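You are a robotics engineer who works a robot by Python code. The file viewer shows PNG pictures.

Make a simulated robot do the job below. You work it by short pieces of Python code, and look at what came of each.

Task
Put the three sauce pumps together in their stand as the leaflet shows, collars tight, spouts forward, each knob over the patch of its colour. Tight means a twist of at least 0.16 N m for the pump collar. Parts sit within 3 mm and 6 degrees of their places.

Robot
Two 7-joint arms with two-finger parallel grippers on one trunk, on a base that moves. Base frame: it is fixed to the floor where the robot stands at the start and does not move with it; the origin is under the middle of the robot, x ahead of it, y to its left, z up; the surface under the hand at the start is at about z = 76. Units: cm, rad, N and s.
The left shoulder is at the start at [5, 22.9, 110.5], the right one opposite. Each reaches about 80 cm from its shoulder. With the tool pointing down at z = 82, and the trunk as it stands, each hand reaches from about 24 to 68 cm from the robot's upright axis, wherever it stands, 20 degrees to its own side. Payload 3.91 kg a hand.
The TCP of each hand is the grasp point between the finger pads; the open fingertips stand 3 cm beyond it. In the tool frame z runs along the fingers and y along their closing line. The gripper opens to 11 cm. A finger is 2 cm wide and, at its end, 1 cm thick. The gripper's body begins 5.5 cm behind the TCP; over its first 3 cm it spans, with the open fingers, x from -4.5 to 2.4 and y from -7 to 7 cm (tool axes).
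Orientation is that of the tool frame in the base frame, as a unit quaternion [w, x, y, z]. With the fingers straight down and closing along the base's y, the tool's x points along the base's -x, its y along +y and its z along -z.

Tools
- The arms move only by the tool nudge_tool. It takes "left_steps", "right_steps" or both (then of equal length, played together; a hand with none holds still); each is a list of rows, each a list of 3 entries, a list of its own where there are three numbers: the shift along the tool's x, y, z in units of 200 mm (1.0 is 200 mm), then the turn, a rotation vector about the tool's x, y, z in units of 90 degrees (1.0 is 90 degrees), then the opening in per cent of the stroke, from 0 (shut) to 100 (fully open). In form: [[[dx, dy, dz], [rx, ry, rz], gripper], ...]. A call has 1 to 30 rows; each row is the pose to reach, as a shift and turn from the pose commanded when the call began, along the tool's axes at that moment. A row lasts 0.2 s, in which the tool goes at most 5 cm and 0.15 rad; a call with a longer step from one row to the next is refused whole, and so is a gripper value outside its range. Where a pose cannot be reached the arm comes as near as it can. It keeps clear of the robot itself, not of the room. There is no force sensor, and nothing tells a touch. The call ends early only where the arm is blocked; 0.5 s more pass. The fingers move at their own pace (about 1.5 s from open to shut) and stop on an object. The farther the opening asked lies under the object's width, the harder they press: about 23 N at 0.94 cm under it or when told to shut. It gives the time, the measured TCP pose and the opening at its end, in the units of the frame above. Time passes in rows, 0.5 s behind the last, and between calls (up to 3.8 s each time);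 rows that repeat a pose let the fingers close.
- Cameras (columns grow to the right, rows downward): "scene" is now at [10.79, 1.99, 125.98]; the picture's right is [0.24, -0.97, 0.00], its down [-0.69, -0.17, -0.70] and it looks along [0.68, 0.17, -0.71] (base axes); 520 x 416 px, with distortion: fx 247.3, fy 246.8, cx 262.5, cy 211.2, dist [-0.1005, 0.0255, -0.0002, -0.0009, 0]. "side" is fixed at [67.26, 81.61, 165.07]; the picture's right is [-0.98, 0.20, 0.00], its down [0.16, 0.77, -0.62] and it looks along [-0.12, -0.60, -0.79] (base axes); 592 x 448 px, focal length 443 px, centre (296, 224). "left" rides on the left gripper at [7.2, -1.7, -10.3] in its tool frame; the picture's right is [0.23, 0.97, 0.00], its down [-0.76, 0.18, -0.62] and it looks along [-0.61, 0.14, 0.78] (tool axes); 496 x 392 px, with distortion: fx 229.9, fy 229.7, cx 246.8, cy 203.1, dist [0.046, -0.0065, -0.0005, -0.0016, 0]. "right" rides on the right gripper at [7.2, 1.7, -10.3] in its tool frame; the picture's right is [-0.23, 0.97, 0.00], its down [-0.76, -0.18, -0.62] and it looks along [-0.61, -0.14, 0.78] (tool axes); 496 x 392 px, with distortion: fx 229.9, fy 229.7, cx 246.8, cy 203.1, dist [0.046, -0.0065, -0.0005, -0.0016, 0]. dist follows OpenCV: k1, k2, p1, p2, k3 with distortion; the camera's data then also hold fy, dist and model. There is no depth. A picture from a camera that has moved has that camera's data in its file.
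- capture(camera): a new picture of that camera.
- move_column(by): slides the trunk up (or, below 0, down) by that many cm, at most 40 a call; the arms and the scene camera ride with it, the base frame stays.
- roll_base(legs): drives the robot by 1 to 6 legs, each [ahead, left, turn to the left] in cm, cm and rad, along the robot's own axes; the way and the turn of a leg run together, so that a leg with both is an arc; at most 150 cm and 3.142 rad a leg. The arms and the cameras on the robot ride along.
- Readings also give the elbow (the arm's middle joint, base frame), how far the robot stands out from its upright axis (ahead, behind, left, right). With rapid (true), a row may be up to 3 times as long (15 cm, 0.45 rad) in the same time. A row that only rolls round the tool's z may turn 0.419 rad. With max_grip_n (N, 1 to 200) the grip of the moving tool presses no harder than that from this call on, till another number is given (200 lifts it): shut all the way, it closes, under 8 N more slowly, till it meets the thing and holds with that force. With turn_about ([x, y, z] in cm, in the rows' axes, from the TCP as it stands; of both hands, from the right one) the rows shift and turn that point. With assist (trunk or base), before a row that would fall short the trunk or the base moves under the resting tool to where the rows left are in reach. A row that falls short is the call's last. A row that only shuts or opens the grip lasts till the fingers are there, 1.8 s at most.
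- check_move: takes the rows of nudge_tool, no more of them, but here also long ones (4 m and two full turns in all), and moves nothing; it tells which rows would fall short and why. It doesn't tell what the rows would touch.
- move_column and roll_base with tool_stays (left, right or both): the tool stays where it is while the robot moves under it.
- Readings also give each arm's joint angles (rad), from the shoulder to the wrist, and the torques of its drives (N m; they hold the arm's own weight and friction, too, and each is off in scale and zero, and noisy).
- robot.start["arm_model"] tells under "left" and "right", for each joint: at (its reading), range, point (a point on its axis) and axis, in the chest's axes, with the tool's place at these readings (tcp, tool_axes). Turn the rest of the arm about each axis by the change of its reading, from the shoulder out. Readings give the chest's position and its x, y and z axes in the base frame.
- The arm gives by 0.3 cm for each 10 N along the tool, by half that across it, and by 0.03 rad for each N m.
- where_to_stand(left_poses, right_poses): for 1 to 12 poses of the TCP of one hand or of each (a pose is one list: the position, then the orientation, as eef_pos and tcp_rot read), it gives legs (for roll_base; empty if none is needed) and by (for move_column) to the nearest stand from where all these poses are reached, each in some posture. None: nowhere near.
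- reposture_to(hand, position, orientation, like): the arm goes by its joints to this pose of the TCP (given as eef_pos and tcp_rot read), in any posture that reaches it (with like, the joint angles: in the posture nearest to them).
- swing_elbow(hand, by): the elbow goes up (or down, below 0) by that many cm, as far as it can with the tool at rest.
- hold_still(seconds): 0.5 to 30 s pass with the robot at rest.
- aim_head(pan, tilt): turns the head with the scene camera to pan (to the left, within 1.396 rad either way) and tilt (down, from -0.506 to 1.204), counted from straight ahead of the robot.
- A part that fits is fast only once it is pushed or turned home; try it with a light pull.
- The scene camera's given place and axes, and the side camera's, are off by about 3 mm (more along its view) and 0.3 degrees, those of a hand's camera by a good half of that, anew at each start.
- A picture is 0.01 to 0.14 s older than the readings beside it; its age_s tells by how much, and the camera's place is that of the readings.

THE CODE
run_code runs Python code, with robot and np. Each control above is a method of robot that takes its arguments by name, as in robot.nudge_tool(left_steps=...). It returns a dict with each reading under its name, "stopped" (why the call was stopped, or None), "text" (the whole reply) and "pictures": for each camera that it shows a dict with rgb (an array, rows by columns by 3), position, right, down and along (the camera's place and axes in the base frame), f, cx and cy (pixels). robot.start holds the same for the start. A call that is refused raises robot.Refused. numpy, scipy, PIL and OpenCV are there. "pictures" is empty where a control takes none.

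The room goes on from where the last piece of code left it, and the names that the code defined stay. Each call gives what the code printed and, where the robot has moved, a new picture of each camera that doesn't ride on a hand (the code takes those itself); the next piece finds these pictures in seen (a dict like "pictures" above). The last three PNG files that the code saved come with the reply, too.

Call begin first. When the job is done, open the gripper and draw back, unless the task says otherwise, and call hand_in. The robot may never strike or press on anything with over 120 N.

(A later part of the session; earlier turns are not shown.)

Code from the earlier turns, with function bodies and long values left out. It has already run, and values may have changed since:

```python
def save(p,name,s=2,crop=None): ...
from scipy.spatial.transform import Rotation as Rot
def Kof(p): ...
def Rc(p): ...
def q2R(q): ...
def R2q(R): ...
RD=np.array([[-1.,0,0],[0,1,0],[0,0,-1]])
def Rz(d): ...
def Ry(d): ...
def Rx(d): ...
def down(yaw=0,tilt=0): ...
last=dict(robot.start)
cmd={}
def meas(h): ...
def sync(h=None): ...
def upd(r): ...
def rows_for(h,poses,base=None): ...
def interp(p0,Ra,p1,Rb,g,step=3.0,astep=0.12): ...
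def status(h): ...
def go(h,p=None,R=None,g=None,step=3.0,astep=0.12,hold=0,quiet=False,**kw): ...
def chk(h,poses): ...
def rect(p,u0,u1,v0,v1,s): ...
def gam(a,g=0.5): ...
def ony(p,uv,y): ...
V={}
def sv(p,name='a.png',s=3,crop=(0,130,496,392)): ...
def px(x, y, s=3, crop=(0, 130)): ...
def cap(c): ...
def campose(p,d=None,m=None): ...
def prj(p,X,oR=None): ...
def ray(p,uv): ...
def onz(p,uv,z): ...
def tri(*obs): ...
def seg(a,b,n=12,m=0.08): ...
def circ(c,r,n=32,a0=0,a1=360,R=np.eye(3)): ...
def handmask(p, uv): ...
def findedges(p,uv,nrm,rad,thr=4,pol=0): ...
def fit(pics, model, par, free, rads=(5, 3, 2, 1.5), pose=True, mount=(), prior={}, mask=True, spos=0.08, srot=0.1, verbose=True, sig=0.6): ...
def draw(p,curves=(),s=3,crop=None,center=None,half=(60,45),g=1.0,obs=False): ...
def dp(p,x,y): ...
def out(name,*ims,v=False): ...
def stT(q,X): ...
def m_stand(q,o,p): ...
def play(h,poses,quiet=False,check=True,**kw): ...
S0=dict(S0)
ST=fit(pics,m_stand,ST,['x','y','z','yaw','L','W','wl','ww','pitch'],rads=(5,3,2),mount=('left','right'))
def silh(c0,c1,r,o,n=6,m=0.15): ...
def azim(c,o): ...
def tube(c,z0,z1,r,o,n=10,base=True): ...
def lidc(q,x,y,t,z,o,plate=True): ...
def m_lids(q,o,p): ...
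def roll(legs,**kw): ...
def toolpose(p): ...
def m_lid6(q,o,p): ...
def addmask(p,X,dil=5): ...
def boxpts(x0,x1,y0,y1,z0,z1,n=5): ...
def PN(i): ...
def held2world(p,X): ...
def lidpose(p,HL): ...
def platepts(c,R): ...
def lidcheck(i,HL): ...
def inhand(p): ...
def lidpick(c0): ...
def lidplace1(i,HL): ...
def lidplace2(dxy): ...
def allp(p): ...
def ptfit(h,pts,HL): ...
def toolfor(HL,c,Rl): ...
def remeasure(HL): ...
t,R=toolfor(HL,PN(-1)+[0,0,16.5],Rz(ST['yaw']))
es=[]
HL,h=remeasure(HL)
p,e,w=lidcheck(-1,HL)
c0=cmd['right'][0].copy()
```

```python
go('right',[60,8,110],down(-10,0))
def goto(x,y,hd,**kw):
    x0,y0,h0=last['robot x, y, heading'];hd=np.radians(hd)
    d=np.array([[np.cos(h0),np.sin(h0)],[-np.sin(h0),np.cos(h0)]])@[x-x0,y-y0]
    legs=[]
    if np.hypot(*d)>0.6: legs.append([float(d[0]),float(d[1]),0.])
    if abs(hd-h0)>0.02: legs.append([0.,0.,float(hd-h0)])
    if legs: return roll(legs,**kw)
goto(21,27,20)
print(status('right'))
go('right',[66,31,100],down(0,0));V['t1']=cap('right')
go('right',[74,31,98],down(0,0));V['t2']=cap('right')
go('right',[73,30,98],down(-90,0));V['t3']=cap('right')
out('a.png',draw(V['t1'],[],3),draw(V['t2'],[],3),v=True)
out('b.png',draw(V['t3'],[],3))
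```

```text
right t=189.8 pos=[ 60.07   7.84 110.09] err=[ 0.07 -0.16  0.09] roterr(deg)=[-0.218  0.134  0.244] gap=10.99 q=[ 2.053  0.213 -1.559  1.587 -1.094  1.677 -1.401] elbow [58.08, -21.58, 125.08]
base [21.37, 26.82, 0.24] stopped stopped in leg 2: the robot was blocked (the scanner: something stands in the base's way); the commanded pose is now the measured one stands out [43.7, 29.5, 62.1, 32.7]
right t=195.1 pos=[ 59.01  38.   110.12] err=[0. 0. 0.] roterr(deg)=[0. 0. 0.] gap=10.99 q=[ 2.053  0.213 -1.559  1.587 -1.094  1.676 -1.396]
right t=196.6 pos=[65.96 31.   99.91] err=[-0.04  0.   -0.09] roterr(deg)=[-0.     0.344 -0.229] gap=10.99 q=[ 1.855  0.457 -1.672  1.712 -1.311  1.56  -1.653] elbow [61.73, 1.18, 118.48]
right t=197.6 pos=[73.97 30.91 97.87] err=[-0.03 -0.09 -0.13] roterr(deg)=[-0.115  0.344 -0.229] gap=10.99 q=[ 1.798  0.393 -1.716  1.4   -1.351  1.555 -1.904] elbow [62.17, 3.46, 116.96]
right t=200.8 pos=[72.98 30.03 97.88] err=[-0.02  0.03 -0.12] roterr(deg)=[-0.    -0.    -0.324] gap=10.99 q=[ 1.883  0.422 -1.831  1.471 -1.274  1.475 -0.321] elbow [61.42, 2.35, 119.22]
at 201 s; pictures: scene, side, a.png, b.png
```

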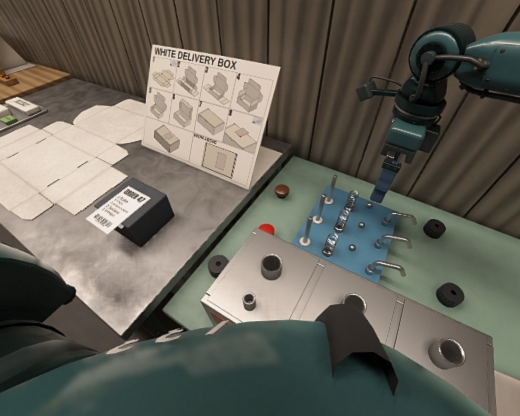

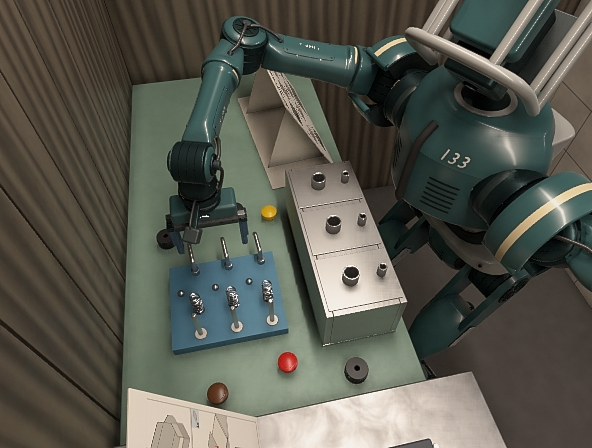

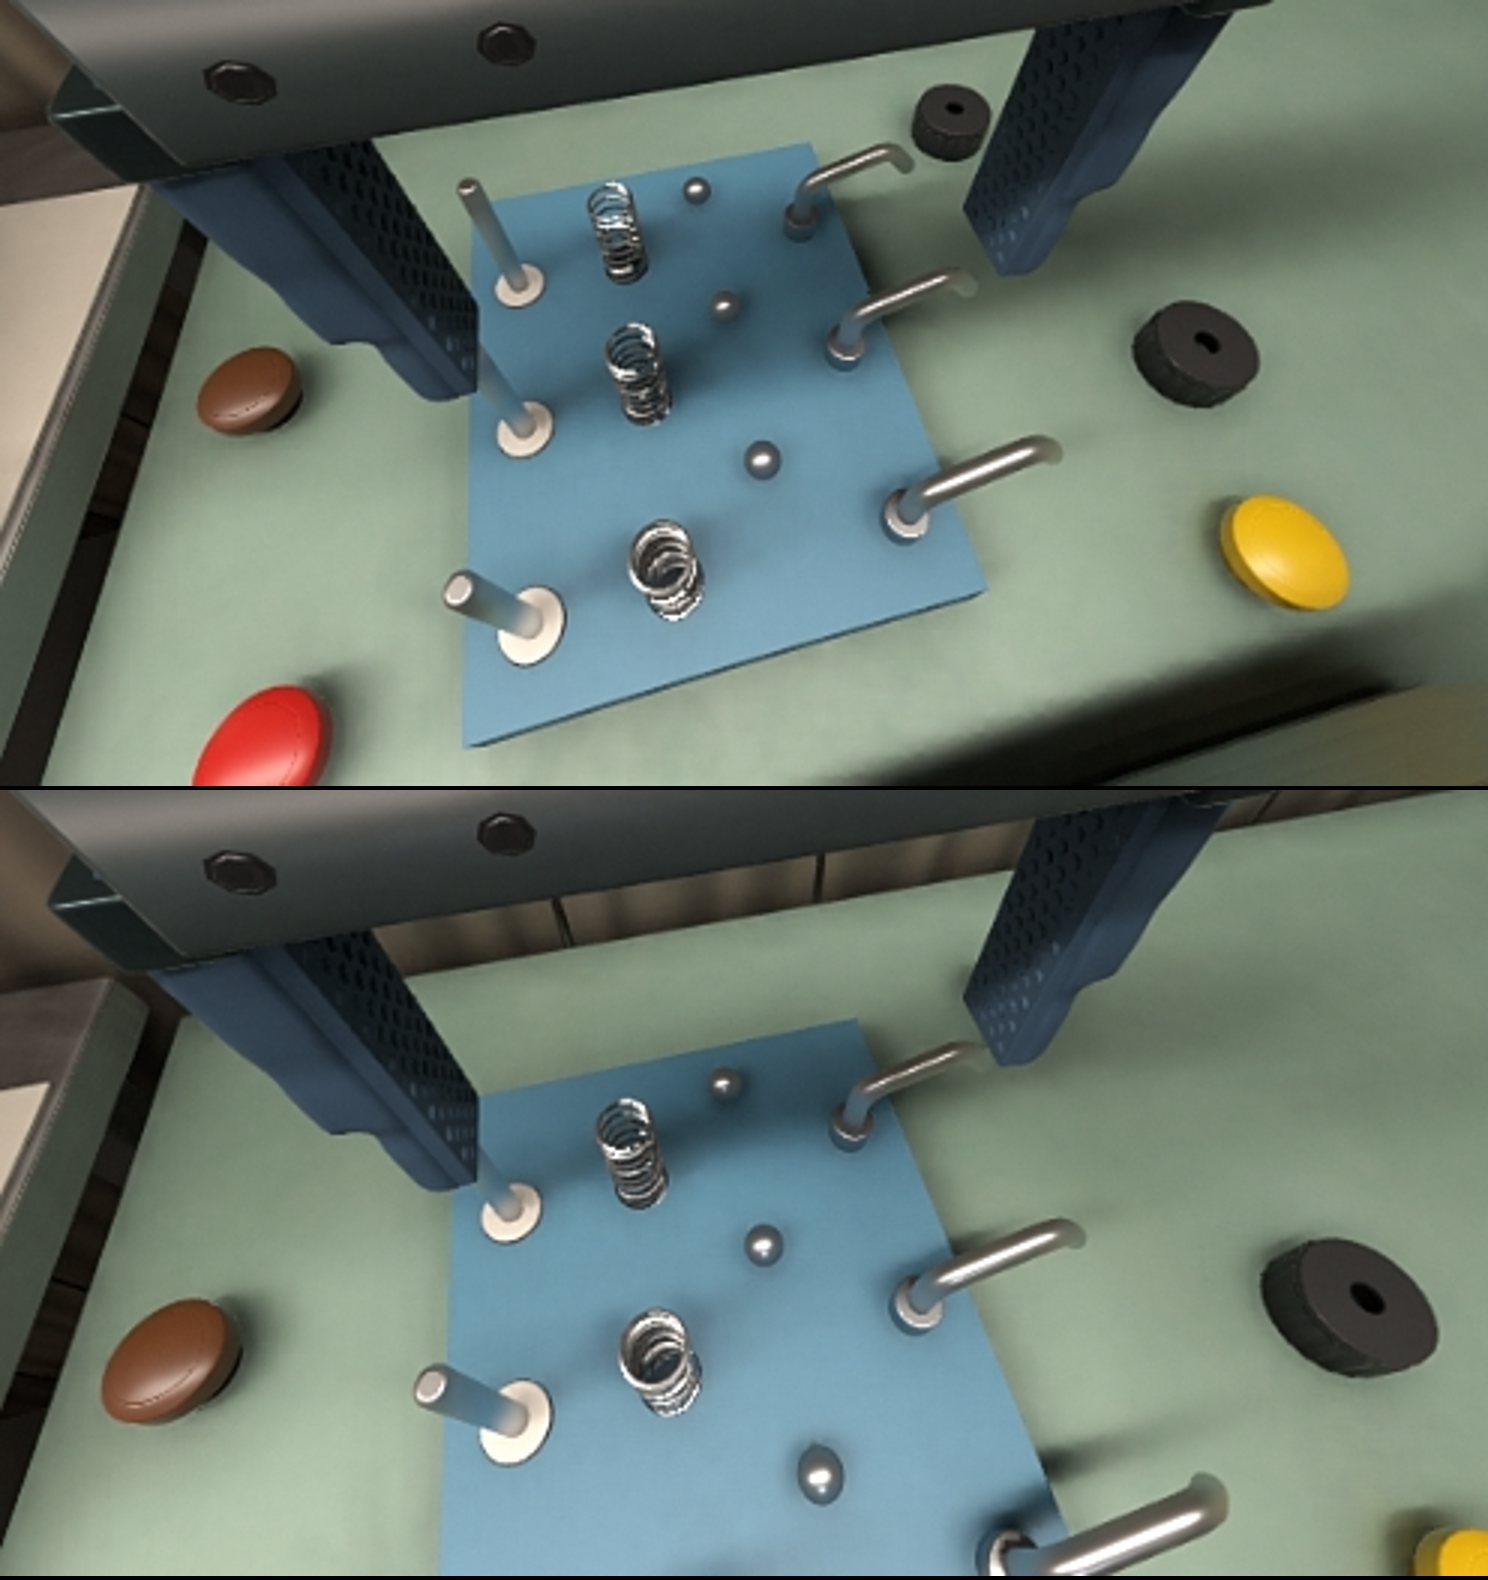

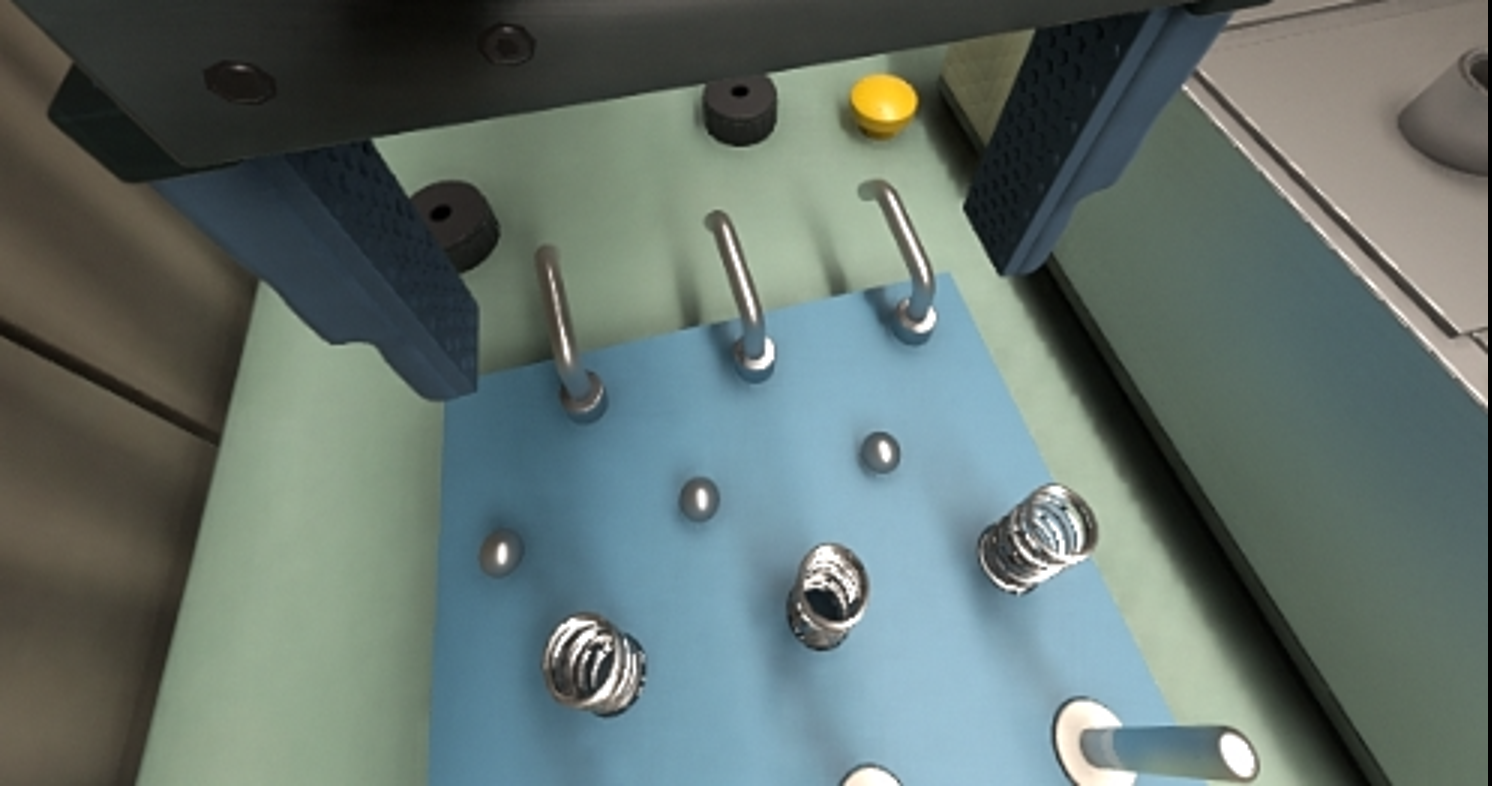

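```python
a,b,c=V['t1'],V['t2'],V['t3']
def T3(n,u=None,v=None,w=None):
    obs=[]
    if u: obs.append((a,px(*u)))
    if v: obs.append((b,px(v[0],v[1]-790)))
    if w: obs.append((c,px(*w)))
    X,e=tri(*obs);print(n,X,np.abs(e).max());return X
T3('ball0',(762,459),(821,1474),(880,452));T3('ball1',(725,305),(764,1245),(699,498));T3('ball2',(696,190),(724,1084),(501,552))
T3('spring0 top',(662,558),None,(1060,521));T3('spring1 top',(632,351),(654,1347),(833,584));T3('spring2 top',(611,203),(626,1127),(584,661))
T3('spring0 bot',(676,592),None,(1010,561));T3('spring1 bot',(646,403),(670,1384),(818,617));T3('spring2 bot',(626,265),(641,1183),(614,677))
T3('rod0 top',(459,592),None,(1238,756));T3('rod1 top',None,(432,1387),None) if 0 else None
T3('piston0',(531,625),None,(1094,746));T3('piston1',(525,429),(515,1421));T3('piston2',(520,285),(511,1212))
T3('tray fr',(809,142),(857,1019));T3('tray nr',(986,588),None,(948,272))
T3('spout0 ring',(905,513),None,(915,320));T3('spout1 ring',(845,345),(917,1302),(754,355));T3('spout2 ring',(800,215),(852,1124),(582,392))
T3('spout0 bend',(1037,446),(1205,1493),(880,190));T3('spout1 bend',(952,275),(1062,1229),(718,220));T3('spout2 bend',(893,151),(960,1049),(546,255))
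T3('collar2',(1207,342),(1368,1297),(740,91));T3('collar3',(955,107),None,(441,213))
T3('yellow',(1290,550),None,(883,98));T3('brown',(246,385),(163,1352))
print(tri((a,px(459,592)),(c,px(1238,756))),tri((a,px(468,188)),(S0,(194,315))))
print(tri((a,px(464,747)),(S0,(288,329))))
```

```text
ball0 [67.207 29.811 79.055] 0.4
ball1 [74.726 29.824 79.143] 0.5
ball2 [82.295 29.841 78.993] 0.3
spring0 top [63.62  34.283 83.894] 0.4
spring1 top [71.209 34.34  83.889] 0.5
spring2 top [78.747 34.351 83.908] 1.5
spring0 bot [63.461 34.366 77.714] 0.6
spring1 bot [71.185 34.442 77.877] 1.4
spring2 bot [78.725 34.429 78.303] 1.2
rod0 top [63.61  39.908 86.966] 0.6
piston0 [63.626 39.841 78.554] 0.2
piston1 [71.176 39.884 78.527] 0.5
piston2 [78.599 39.83  78.762] 0.4
tray fr [84.296 22.489 79.015] 0.1
tray nr [60.731 22.32  78.417] 0.2
spout0 ring [63.735 24.758 79.492] 0.7
spout1 ring [71.264 24.695 79.347] 0.4
spout2 ring [78.713 24.766 79.724] 0.8
spout0 bend [64.243 19.897 83.23 ] 2.0
spout1 bend [71.72  19.953 83.314] 0.3
spout2 bend [79.228 20.04  83.285] 1.8
collar2 [67.863  7.412 78.429] 0.5
collar3 [85.364 12.571 78.39 ] 0.6
yellow [59.369  9.718 78.047] 0.6
brown [76.82  52.831 77.86 ] 1.0
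(array([63.61 , 39.908, 86.966]), [array([ 0.5, -0.2]), array([0.6, 0.6])]) (array([78.643, 39.801, 87.088]), [array([-0.2,  0.4]), array([0.2, 0.2])])
(array([60.763, 42.26 , 78.278]), [array([-0.2,  1.4]), array([ 0.5, -0. ])])
at 201 s; pictures: none, as the robot has not moved
```

```python
def sph(c,r,o,n=20):
    c=np.array(c,float);v=o-c;d=np.linalg.norm(v);v/=d;u=np.cross(v,[0.3,0.2,1]);u/=np.linalg.norm(u);w=np.cross(v,u)
    t=np.linspace(0,2*np.pi,n,endpoint=False)[:,None];s=r/d
    return c+r*s*v+r*np.sqrt(1-s*s)*(np.cos(t)*u+np.sin(t)*w)
TR=dict(x0=60.75,x1=84.5,y0=22.3,y1=42.3,z=78.45,zb=79.05,rb=0.7,zp=78.55,rp=1.25,rr=0.42,zr=87.0)
for i in range(3):
    TR.update({'bx%d'%i:67.2+7.53*i,'by%d'%i:29.82,'px%d'%i:63.62+7.52*i,'py%d'%i:39.87})
def m_tray(q,o,p):
    z=q['z'];cs=[seg([q['x0'],q['y0'],z],[q['x0'],q['y1'],z]),seg([q['x1'],q['y0'],z],[q['x1'],q['y1'],z]),seg([q['x0'],q['y0'],z],[q['x1'],q['y0'],z]),seg([q['x0'],q['y1'],z],[q['x1'],q['y1'],z])]
    for i in range(3):
        cs.append(sph([q['bx%d'%i],q['by%d'%i],q['zb']],q['rb'],o))
        c=[q['px%d'%i],q['py%d'%i]];az=azim(c,o)
        cs.append(circ([*c,q['zp']],q['rp'],14,az-140,az+140))
        cs+=silh([*c,80.5],[*c,q['zr']],q['rr'],o,6)+[circ([*c,q['zr']],q['rr'],5,az+120,az+240)]
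    return cs
pics=[V['t1'],V['t2'],V['t3']]
TR=fit(pics,m_tray,TR,list(TR),rads=(3,2,1.5))
out('a.png',*[draw(p,m_tray(TR,campose(p)[0],p),4,crop=(110,160,370,392)) for p in pics[:2]],v=True)
```

```text
x0=60.670(0.067) x1=84.787(0.148) y0=22.280(0.105) y1=42.399(0.085) z=78.407(0.237) zb=78.998(0.227) rb=0.805(0.008) zp=78.633(0.232) rp=1.184(0.012) rr=0.493(0.009) zr=86.705(0.172) bx0=67.209(0.052) by0=29.816(0.061) px0=63.653(0.055) py0=39.860(0.065) bx1=74.744(0.079) by1=29.831(0.062) px1=71.195(0.063) py1=39.878(0.067) bx2=82.281(0.127) by2=29.846(0.063) px2=78.722(0.108) py2=39.891(0.069)
   right 171 med|e|=0.08 [-0.009  0.046 -0.006  0.022 -0.009 -0.027]
   right 129 med|e|=0.07 [ 0.002 -0.02   0.018 -0.02  -0.024 -0.004]
   right 105 med|e|=0.10 [ 0.007 -0.025 -0.012 -0.047 -0.007 -0.036]
at 201 s; pictures: a.png
```

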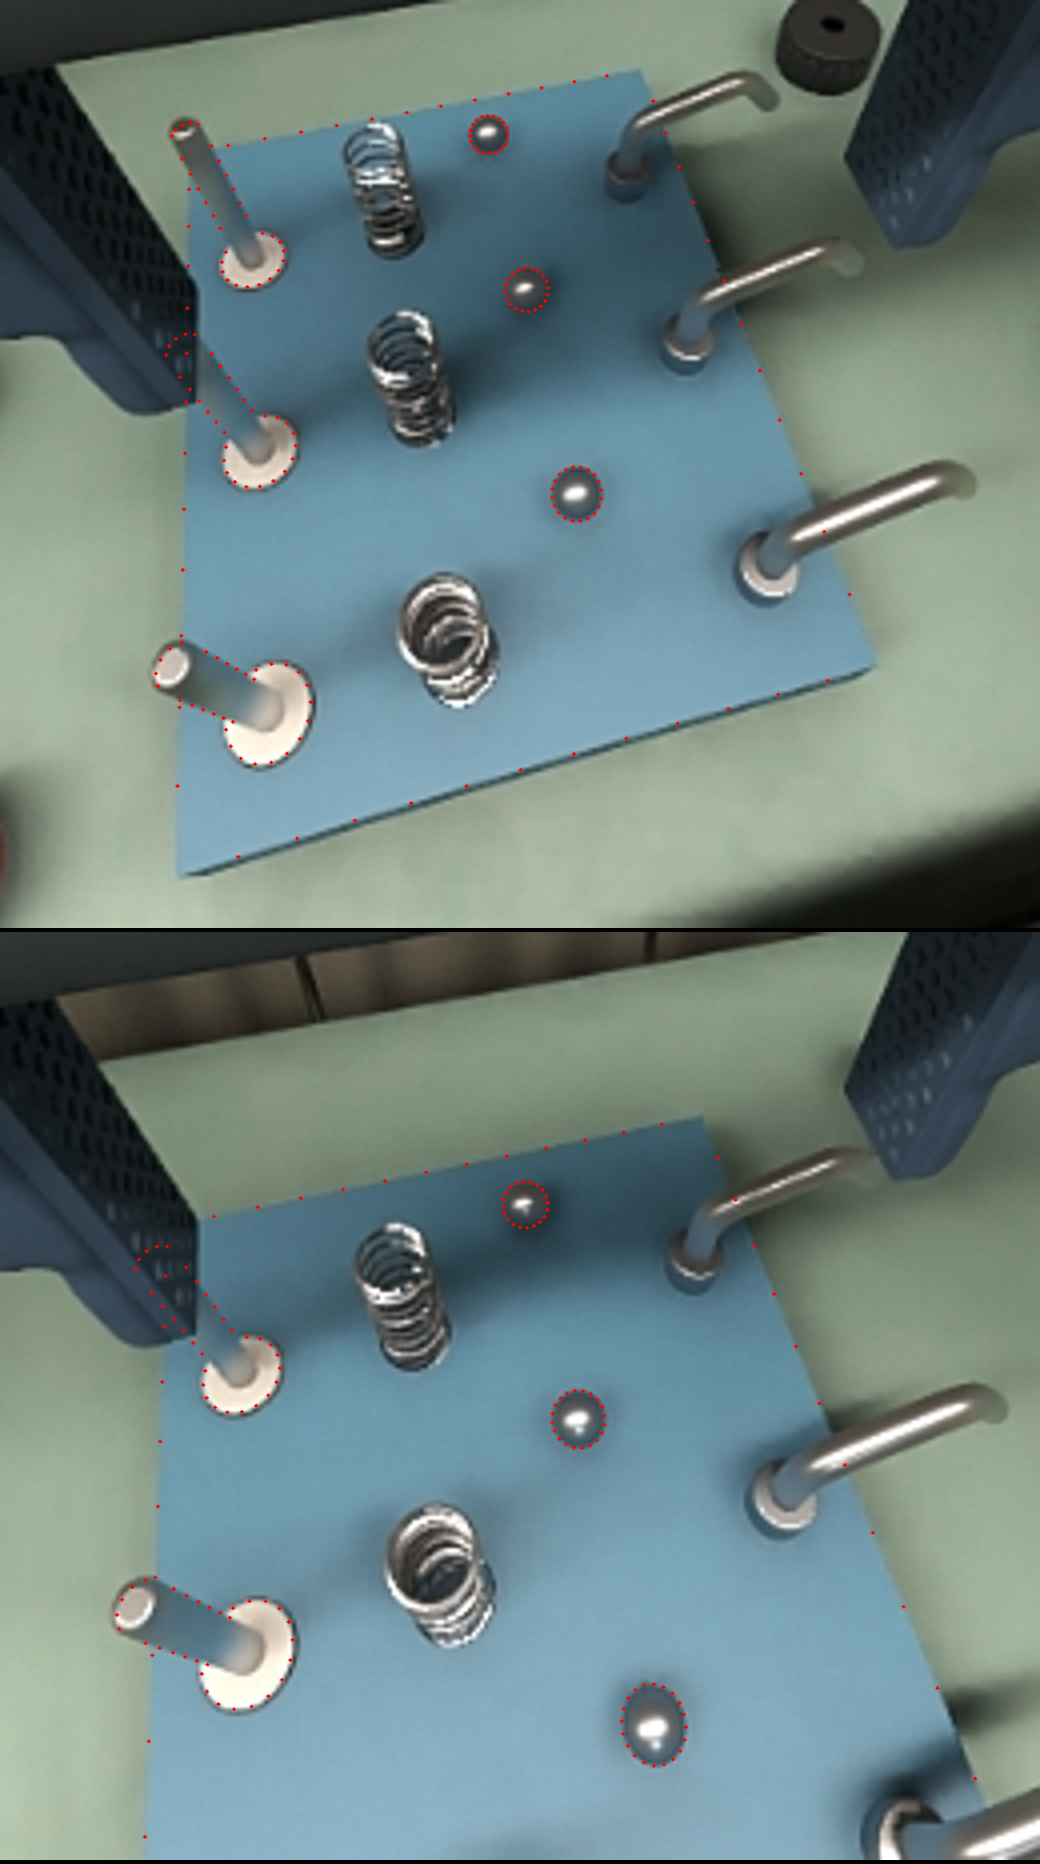

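```python
def ballapp(i):
    b=np.array([TR['bx%d'%i],TR['by%d'%i]])
    go('right',[*b,93],down(-90,0),g=33,hold=3)
    go('right',[*b,85],step=1.5,hold=1)
    p=cap('right');return p
p=ballapp(2);V['t4']=p
pics=[V['t1'],V['t2'],V['t3'],V['t4']]
TR=fit(pics,m_tray,TR,list(TR),rads=(3,2,1.5))
print('tool',toolpose(p)[0],'cmd',cmd['right'][0])
out('a.png',draw(p,m_tray(TR,campose(p)[0],p),3))
```

```text
right t=202.2 pos=[82.11 29.84 92.85] err=[-0.171 -0.006 -0.15 ] roterr(deg)=[ 0.162  0.    -0.   ] gap=3.6 q=[ 1.721  0.276 -1.847  0.99  -1.319  1.456 -0.644] elbow [62.67, 7.19, 114.61]
right t=203.9 pos=[82.15 29.78 84.88] err=[-0.131 -0.066 -0.12 ] roterr(deg)=[ 0.162  0.    -0.324] gap=3.6 q=[ 1.587  0.26  -1.88   0.963 -1.379  1.328 -0.646] elbow [62.72, 7.69, 110.72]
x0=60.707(0.060) x1=84.725(0.069) y0=22.326(0.068) y1=42.344(0.058) z=78.575(0.114) zb=79.205(0.108) rb=0.797(0.006) zp=78.771(0.112) rp=1.182(0.009) rr=0.491(0.008) zr=86.818(0.094) bx0=67.216(0.046) by0=29.828(0.048) px0=63.678(0.052) py0=39.822(0.048) bx1=74.714(0.046) by1=29.839(0.048) px1=71.194(0.045) py1=39.836(0.048) bx2=82.212(0.061) by2=29.856(0.049) px2=78.697(0.059) py2=39.857(0.051)
   right 171 med|e|=0.08 [ 0.03   0.039  0.014  0.017 -0.041 -0.015]
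   right 129 med|e|=0.08 [ 0.016 -0.029  0.039 -0.018 -0.036 -0.011]
   right 106 med|e|=0.10 [-0.014 -0.053  0.017 -0.06  -0.002 -0.053]
   right 75 med|e|=0.12 [-0.031  0.042 -0.07   0.012 -0.068  0.012]
tool [82.04  29.728 84.907] cmd [82.281 29.846 85.   ]
at 204 s; pictures: scene, side, a.png
```

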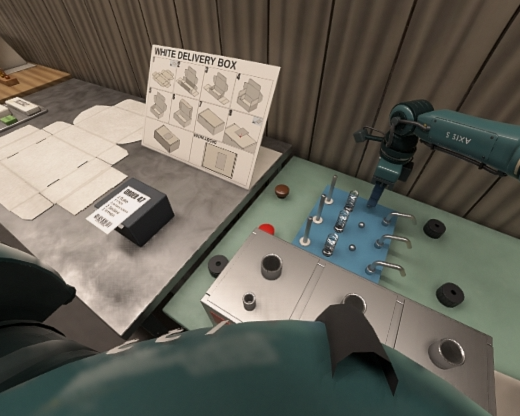

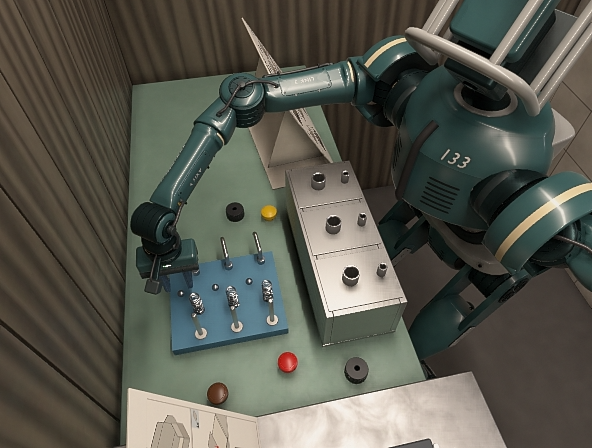

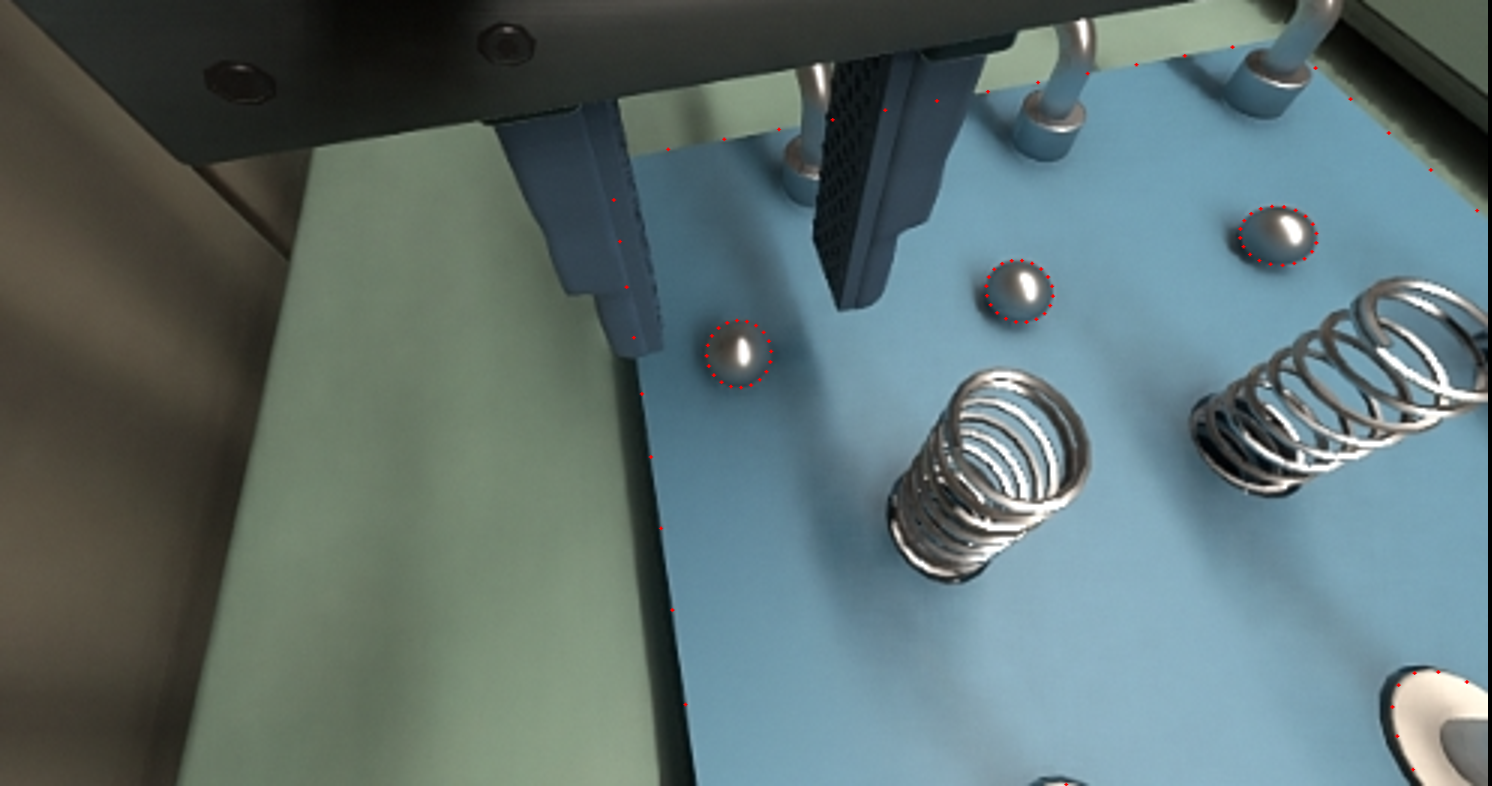

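```python
def ballpick(i,p):
    off=toolpose(p)[0]-cmd['right'][0]
    t=np.array([TR['bx%d'%i],TR['by%d'%i],81.72])-off
    go('right',t+[0,0,1],step=1.0,quiet=True)
    go('right',t,step=0.5,hold=1)
    go('right',g=0,max_grip_n=10,quiet=True);go('right',hold=2)
    go('right',t+[0,0,3],step=1,hold=1)
    p=cap('right');return p
p=ballpick(2,p)
def m_ball(q,o,p): return [sph([q['x'],q['y'],q['z']],0.8,o)]
h=inhand(p);B=fit([h],m_ball,dict(x=0,y=0,z=-2.5),['x','y','z'],rads=(4,2),pose=False,mask=False,prior={'z':(-2.52,0.1)})
out('a.png',draw(h,m_ball(B,campose(h)[0],h),3))
```

```text
right t=205.5 pos=[82.22 30.03 81.63] err=[-0.233  0.055 -0.183] roterr(deg)=[ 0.243 -0.081 -0.162] gap=3.6 q=[ 1.527  0.23  -1.888  0.904 -1.396  1.285 -0.668] elbow [62.94, 8.57, 108.84]
right t=207.8 pos=[82.24 30.03 81.63] err=[-0.213  0.055 -0.183] roterr(deg)=[-0.162 -0.324 -0.162] gap=1.47 q=[ 1.529  0.227 -1.894  0.906 -1.401  1.285 -0.661] elbow [62.86, 8.65, 108.95]
right t=209.0 pos=[82.33 30.02 84.86] err=[-0.123  0.045  0.047] roterr(deg)=[-0.162 -0.324 -0.162] gap=1.47 q=[ 1.581  0.246 -1.876  0.942 -1.388  1.333 -0.649] elbow [62.97, 8.0, 110.58]
x=0.068(0.063) y=-0.009(0.028) z=-2.546(0.096)
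   right 15 med|e|=0.49 [0. 0. 0. 0. 0. 0.]
at 209 s; pictures: scene, side, a.png
```

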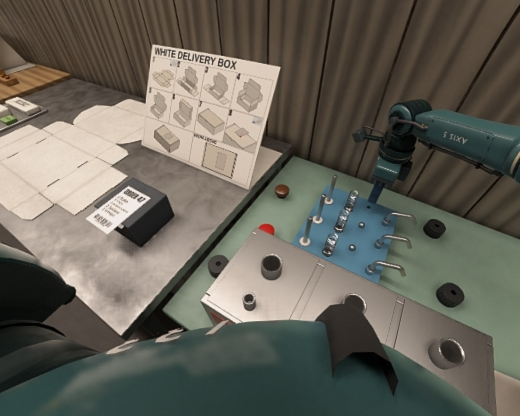

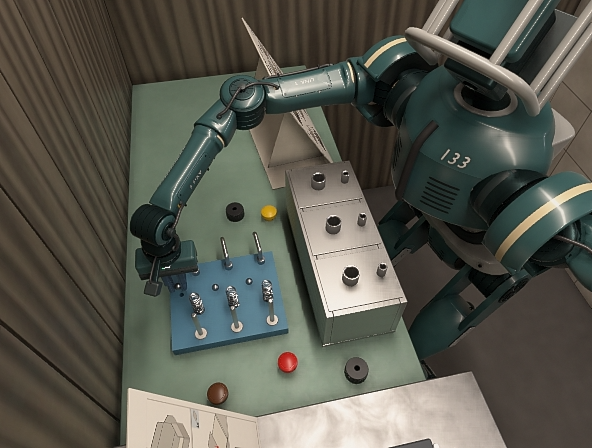

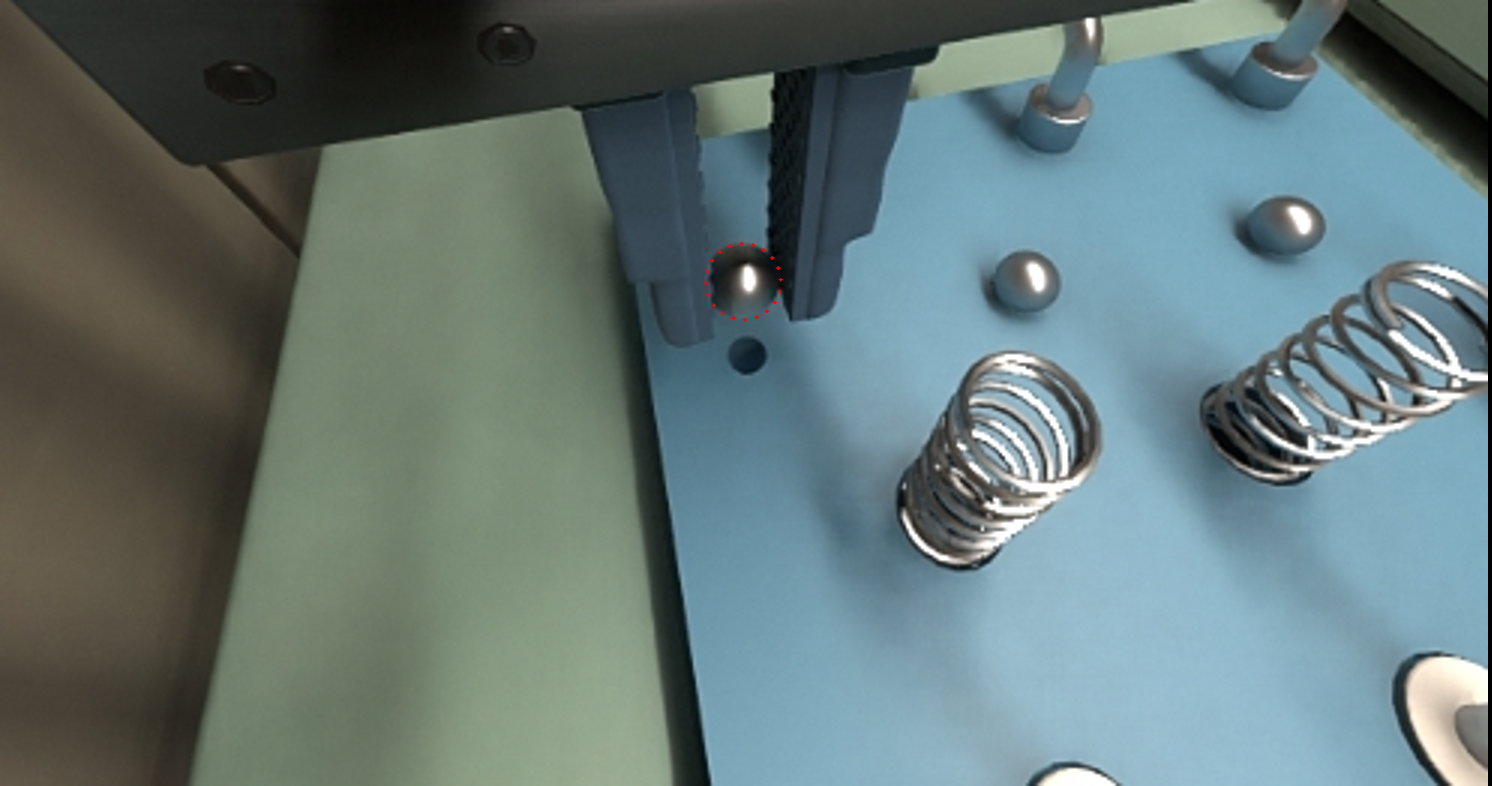

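```python
go('right',[80,30,100],step=2)
PU=dict(z=90.3,hn=2.45,rn=1.6,ho=2.2,ro=0.88,do=6.3,sx=ST['x'],sy=ST['y'],syaw=ST['yaw'],sL=ST['L'],sW=ST['W'])
for i,n in zip((-1,0,1),'RML'): PU.update({'x'+n:PN(i)[0],'y'+n:PN(i)[1],'t'+n:0.5})
def neck(q,n): return np.array([q['x'+n],q['y'+n],q['z']+q['hn']])
def outlet(q,n): return np.array([q['x'+n],q['y'+n],q['z']+q['ho']])+Rz(q['t'+n])@[-q['do'],0,0]
def m_pumps(q,o,p):
    s=dict(ST,x=q['sx'],y=q['sy'],yaw=q['syaw'],L=q['sL'],W=q['sW']);cs=m_stand(s,o,p)[:4]
    for n in p.get('pumps','RML'):
        cs+=tube(neck(q,n),q['z'],q['z']+q['hn'],q['rn'],o,12)+tube(outlet(q,n),q['z'],q['z']+q['ho'],q['ro'],o,8)
    return cs
V['p1a']['pumps']='L';V['p0a']['pumps']='ML';V['p0b']['pumps']='ML'
pics=[V[k] for k in('p1a','p0a','p0b','pa','pb','pc')]
PU=fit(pics,m_pumps,PU,list(PU),rads=(3,2,1.5),prior={'z':(90.3,0.05)})
S2=dict(ST,x=PU['sx'],y=PU['sy'],yaw=PU['syaw'])
for i,n in zip((-1,0,1),'RML'): print(n,neck(PU,n)-stT(S2,[1.5,i*12.78,0]),PU['t'+n]-PU['syaw'])
ims=[draw(p,m_pumps(PU,campose(p)[0],p),2) for p in pics]
out('a.png',*ims[:3],v=True);out('b.png',*ims[3:],v=True)
```

```text
right t=210.9 pos=[79.85 30.   99.88] err=[-0.15  0.   -0.12] roterr(deg)=[-0.243 -0.243 -0.162] gap=1.47 q=[ 1.852  0.305 -1.81   1.093 -1.271  1.562 -0.571] elbow [61.85, 5.84, 118.43]
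z=90.332(0.030) hn=2.142(0.040) rn=1.628(0.006) ho=2.373(0.057) ro=0.812(0.007) do=6.239(0.015) sx=46.544(0.035) sy=27.313(0.040) syaw=0.403(0.057) sL=15.736(0.022) sW=39.228(0.060) xR=48.216(0.036) yR=14.508(0.039) tR=1.141(0.159) xM=48.012(0.036) yM=27.318(0.037) tM=0.781(0.211) xL=47.877(0.040) yL=40.193(0.048) tL=2.122(0.238)
   right 97 med|e|=0.17 [-0.069  0.047 -0.128  0.061  0.018 -0.028]
   right 84 med|e|=0.16 [ 0.009 -0.068  0.075 -0.034 -0.002  0.028]
   right 146 med|e|=0.16 [-0.067  0.132 -0.001  0.018  0.069 -0.029]
   right 118 med|e|=0.18 [ 0.055 -0.053 -0.004 -0.015 -0.005 -0.013]
   right 122 med|e|=0.20 [-0.011 -0.014  0.009  0.002 -0.002 -0.   ]
   right 87 med|e|=0.18 [ 0.084 -0.044  0.017 -0.016 -0.048 -0.021]
R [ 0.082 -0.035  2.486] 0.7376003581528228
M [-0.031 -0.005  2.486] 0.37803134349801276
L [-0.077  0.09   2.486] 1.7187873607317736
at 211 s; pictures: scene, side, a.png, b.png
```

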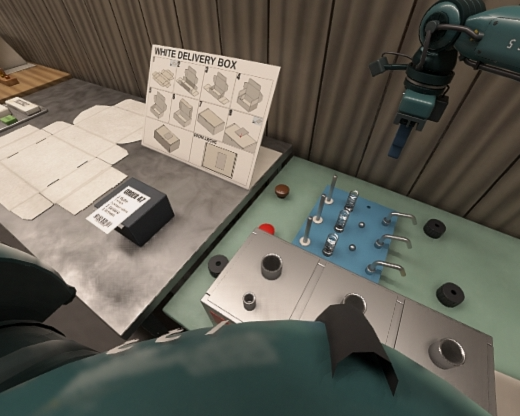

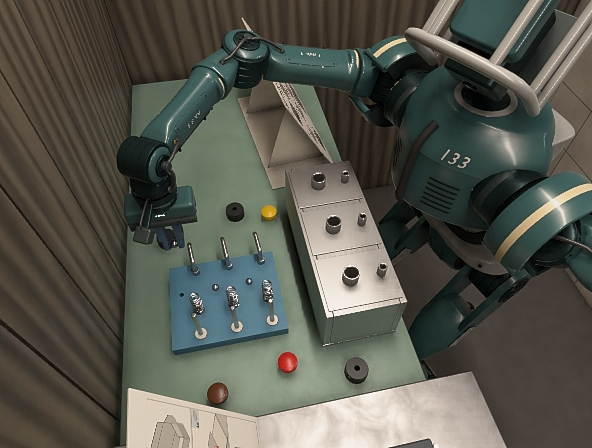

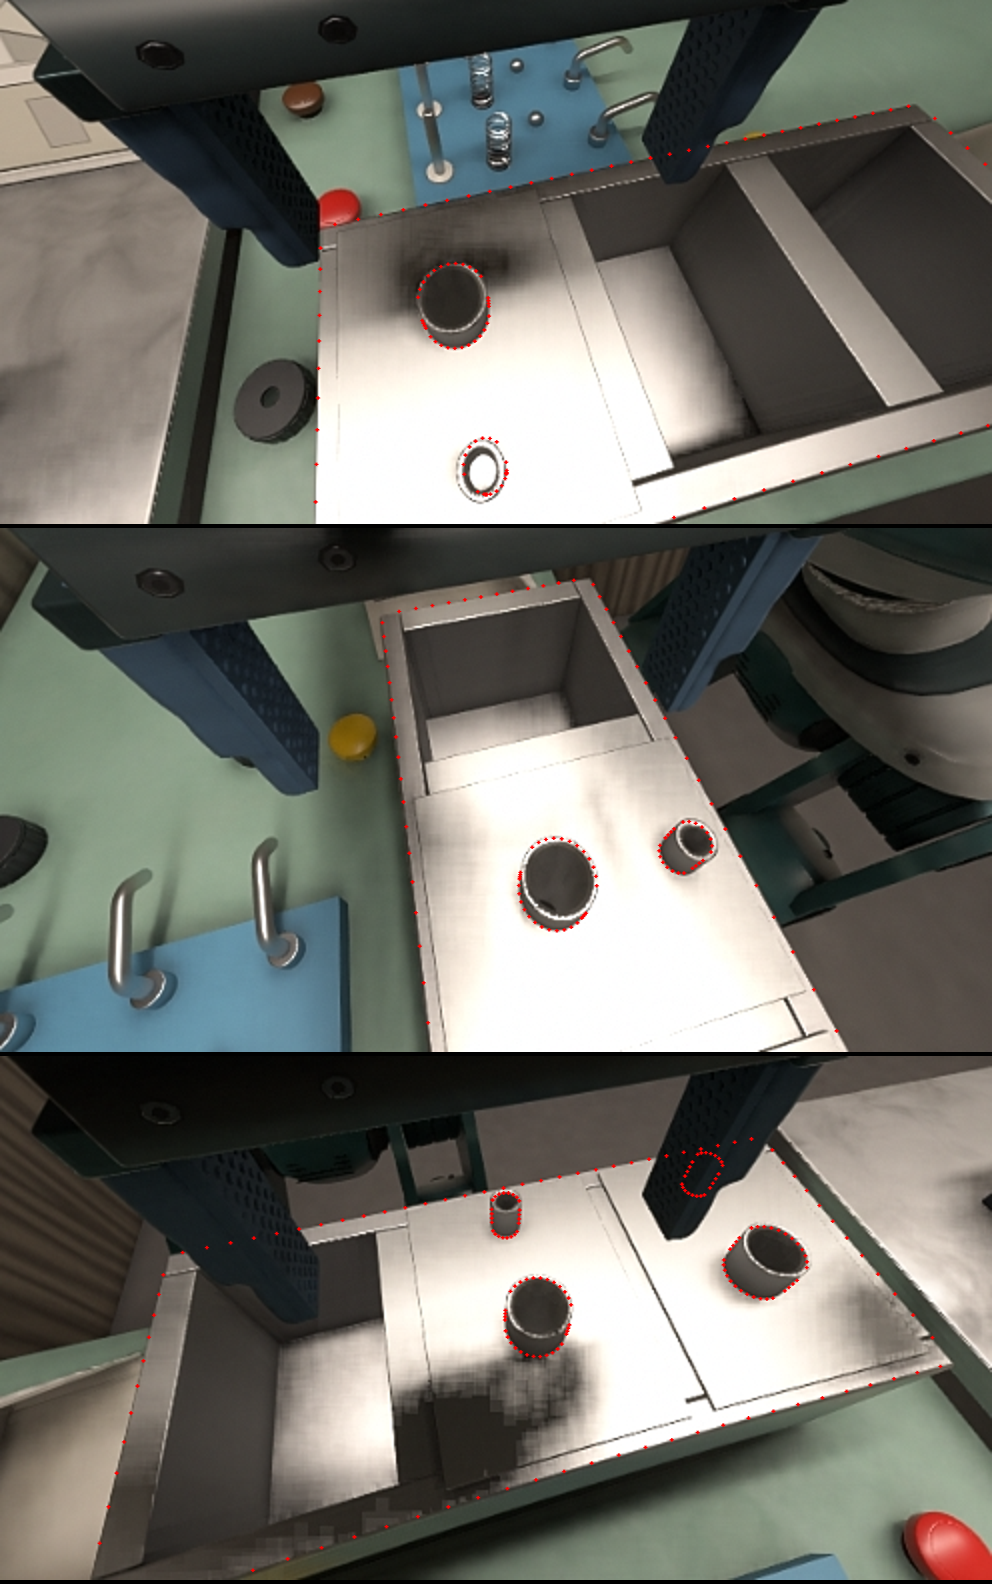

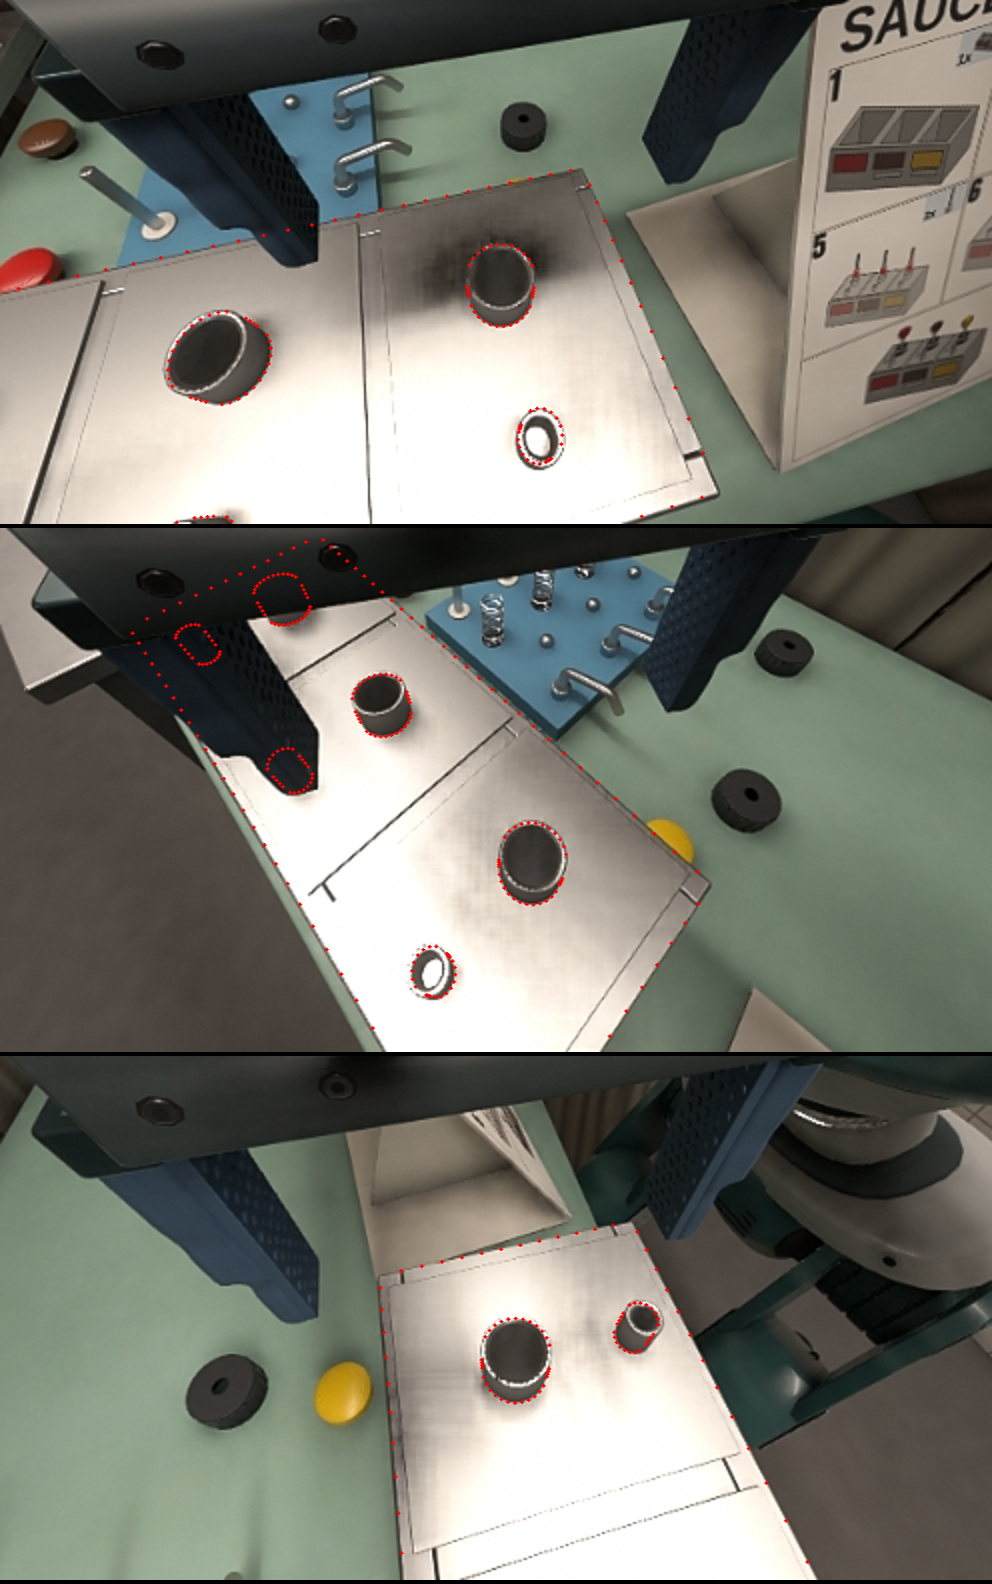

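```python
PU.update(hn=2.45,ho=2.4,ro=0.87,rn=1.61,do=6.3,tR=0.6,tM=0.5,tL=0.7,z=90.3)
def m_neck(q,o,p): return tube([q['x'],q['y']],q['z']-2.45,q['z'],1.61,o,14)
def over(n,z,yaw=0,xy=(0,0),**kw):
    go('right',[PU['x'+n]+xy[0],PU['y'+n]+xy[1],z],down(yaw,0),**kw)
go('right',[62,36,102],down(-40,0),step=2.5)
over('L',101,step=2.5)
over('L',97.5,step=1,hold=1)
p=cap('right');print('tool',toolpose(p)[0],'cmd',cmd['right'][0],'ball',held2world(p,[B['x'],B['y'],B['z']]))
out('a.png',draw(p,m_neck(dict(x=PU['xL'],y=PU['yL'],z=92.75),campose(p)[0],p),3))
```

```text
right t=213.1 pos=[ 61.82  35.98 102.05] err=[-0.18 -0.02  0.05] roterr(deg)=[-0.186 -0.176  0.014] gap=1.47 q=[ 1.932  0.3   -1.674  1.689 -1.23   1.541 -0.829] elbow [61.02, 5.87, 121.05]
right t=214.7 pos=[ 47.72  40.21 100.85] err=[-0.157  0.017 -0.15 ] roterr(deg)=[-0.115 -0.229 -0.115] gap=1.47 q=[ 1.918  0.073 -1.552  1.902 -1.23   1.503 -1.073] elbow [60.13, 13.17, 121.3]
right t=215.9 pos=[47.72 40.18 97.44] err=[-0.157 -0.013 -0.06 ] roterr(deg)=[-0.115 -0.115 -0.115] gap=1.47 q=[ 1.864  0.065 -1.616  1.932 -1.306  1.449 -1.047] elbow [60.99, 13.47, 119.72]
tool [47.664 40.092 97.403] cmd [47.877 40.193 97.5  ] ball [47.737 40.073 94.858]
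at 216 s; pictures: scene, side, a.png
```

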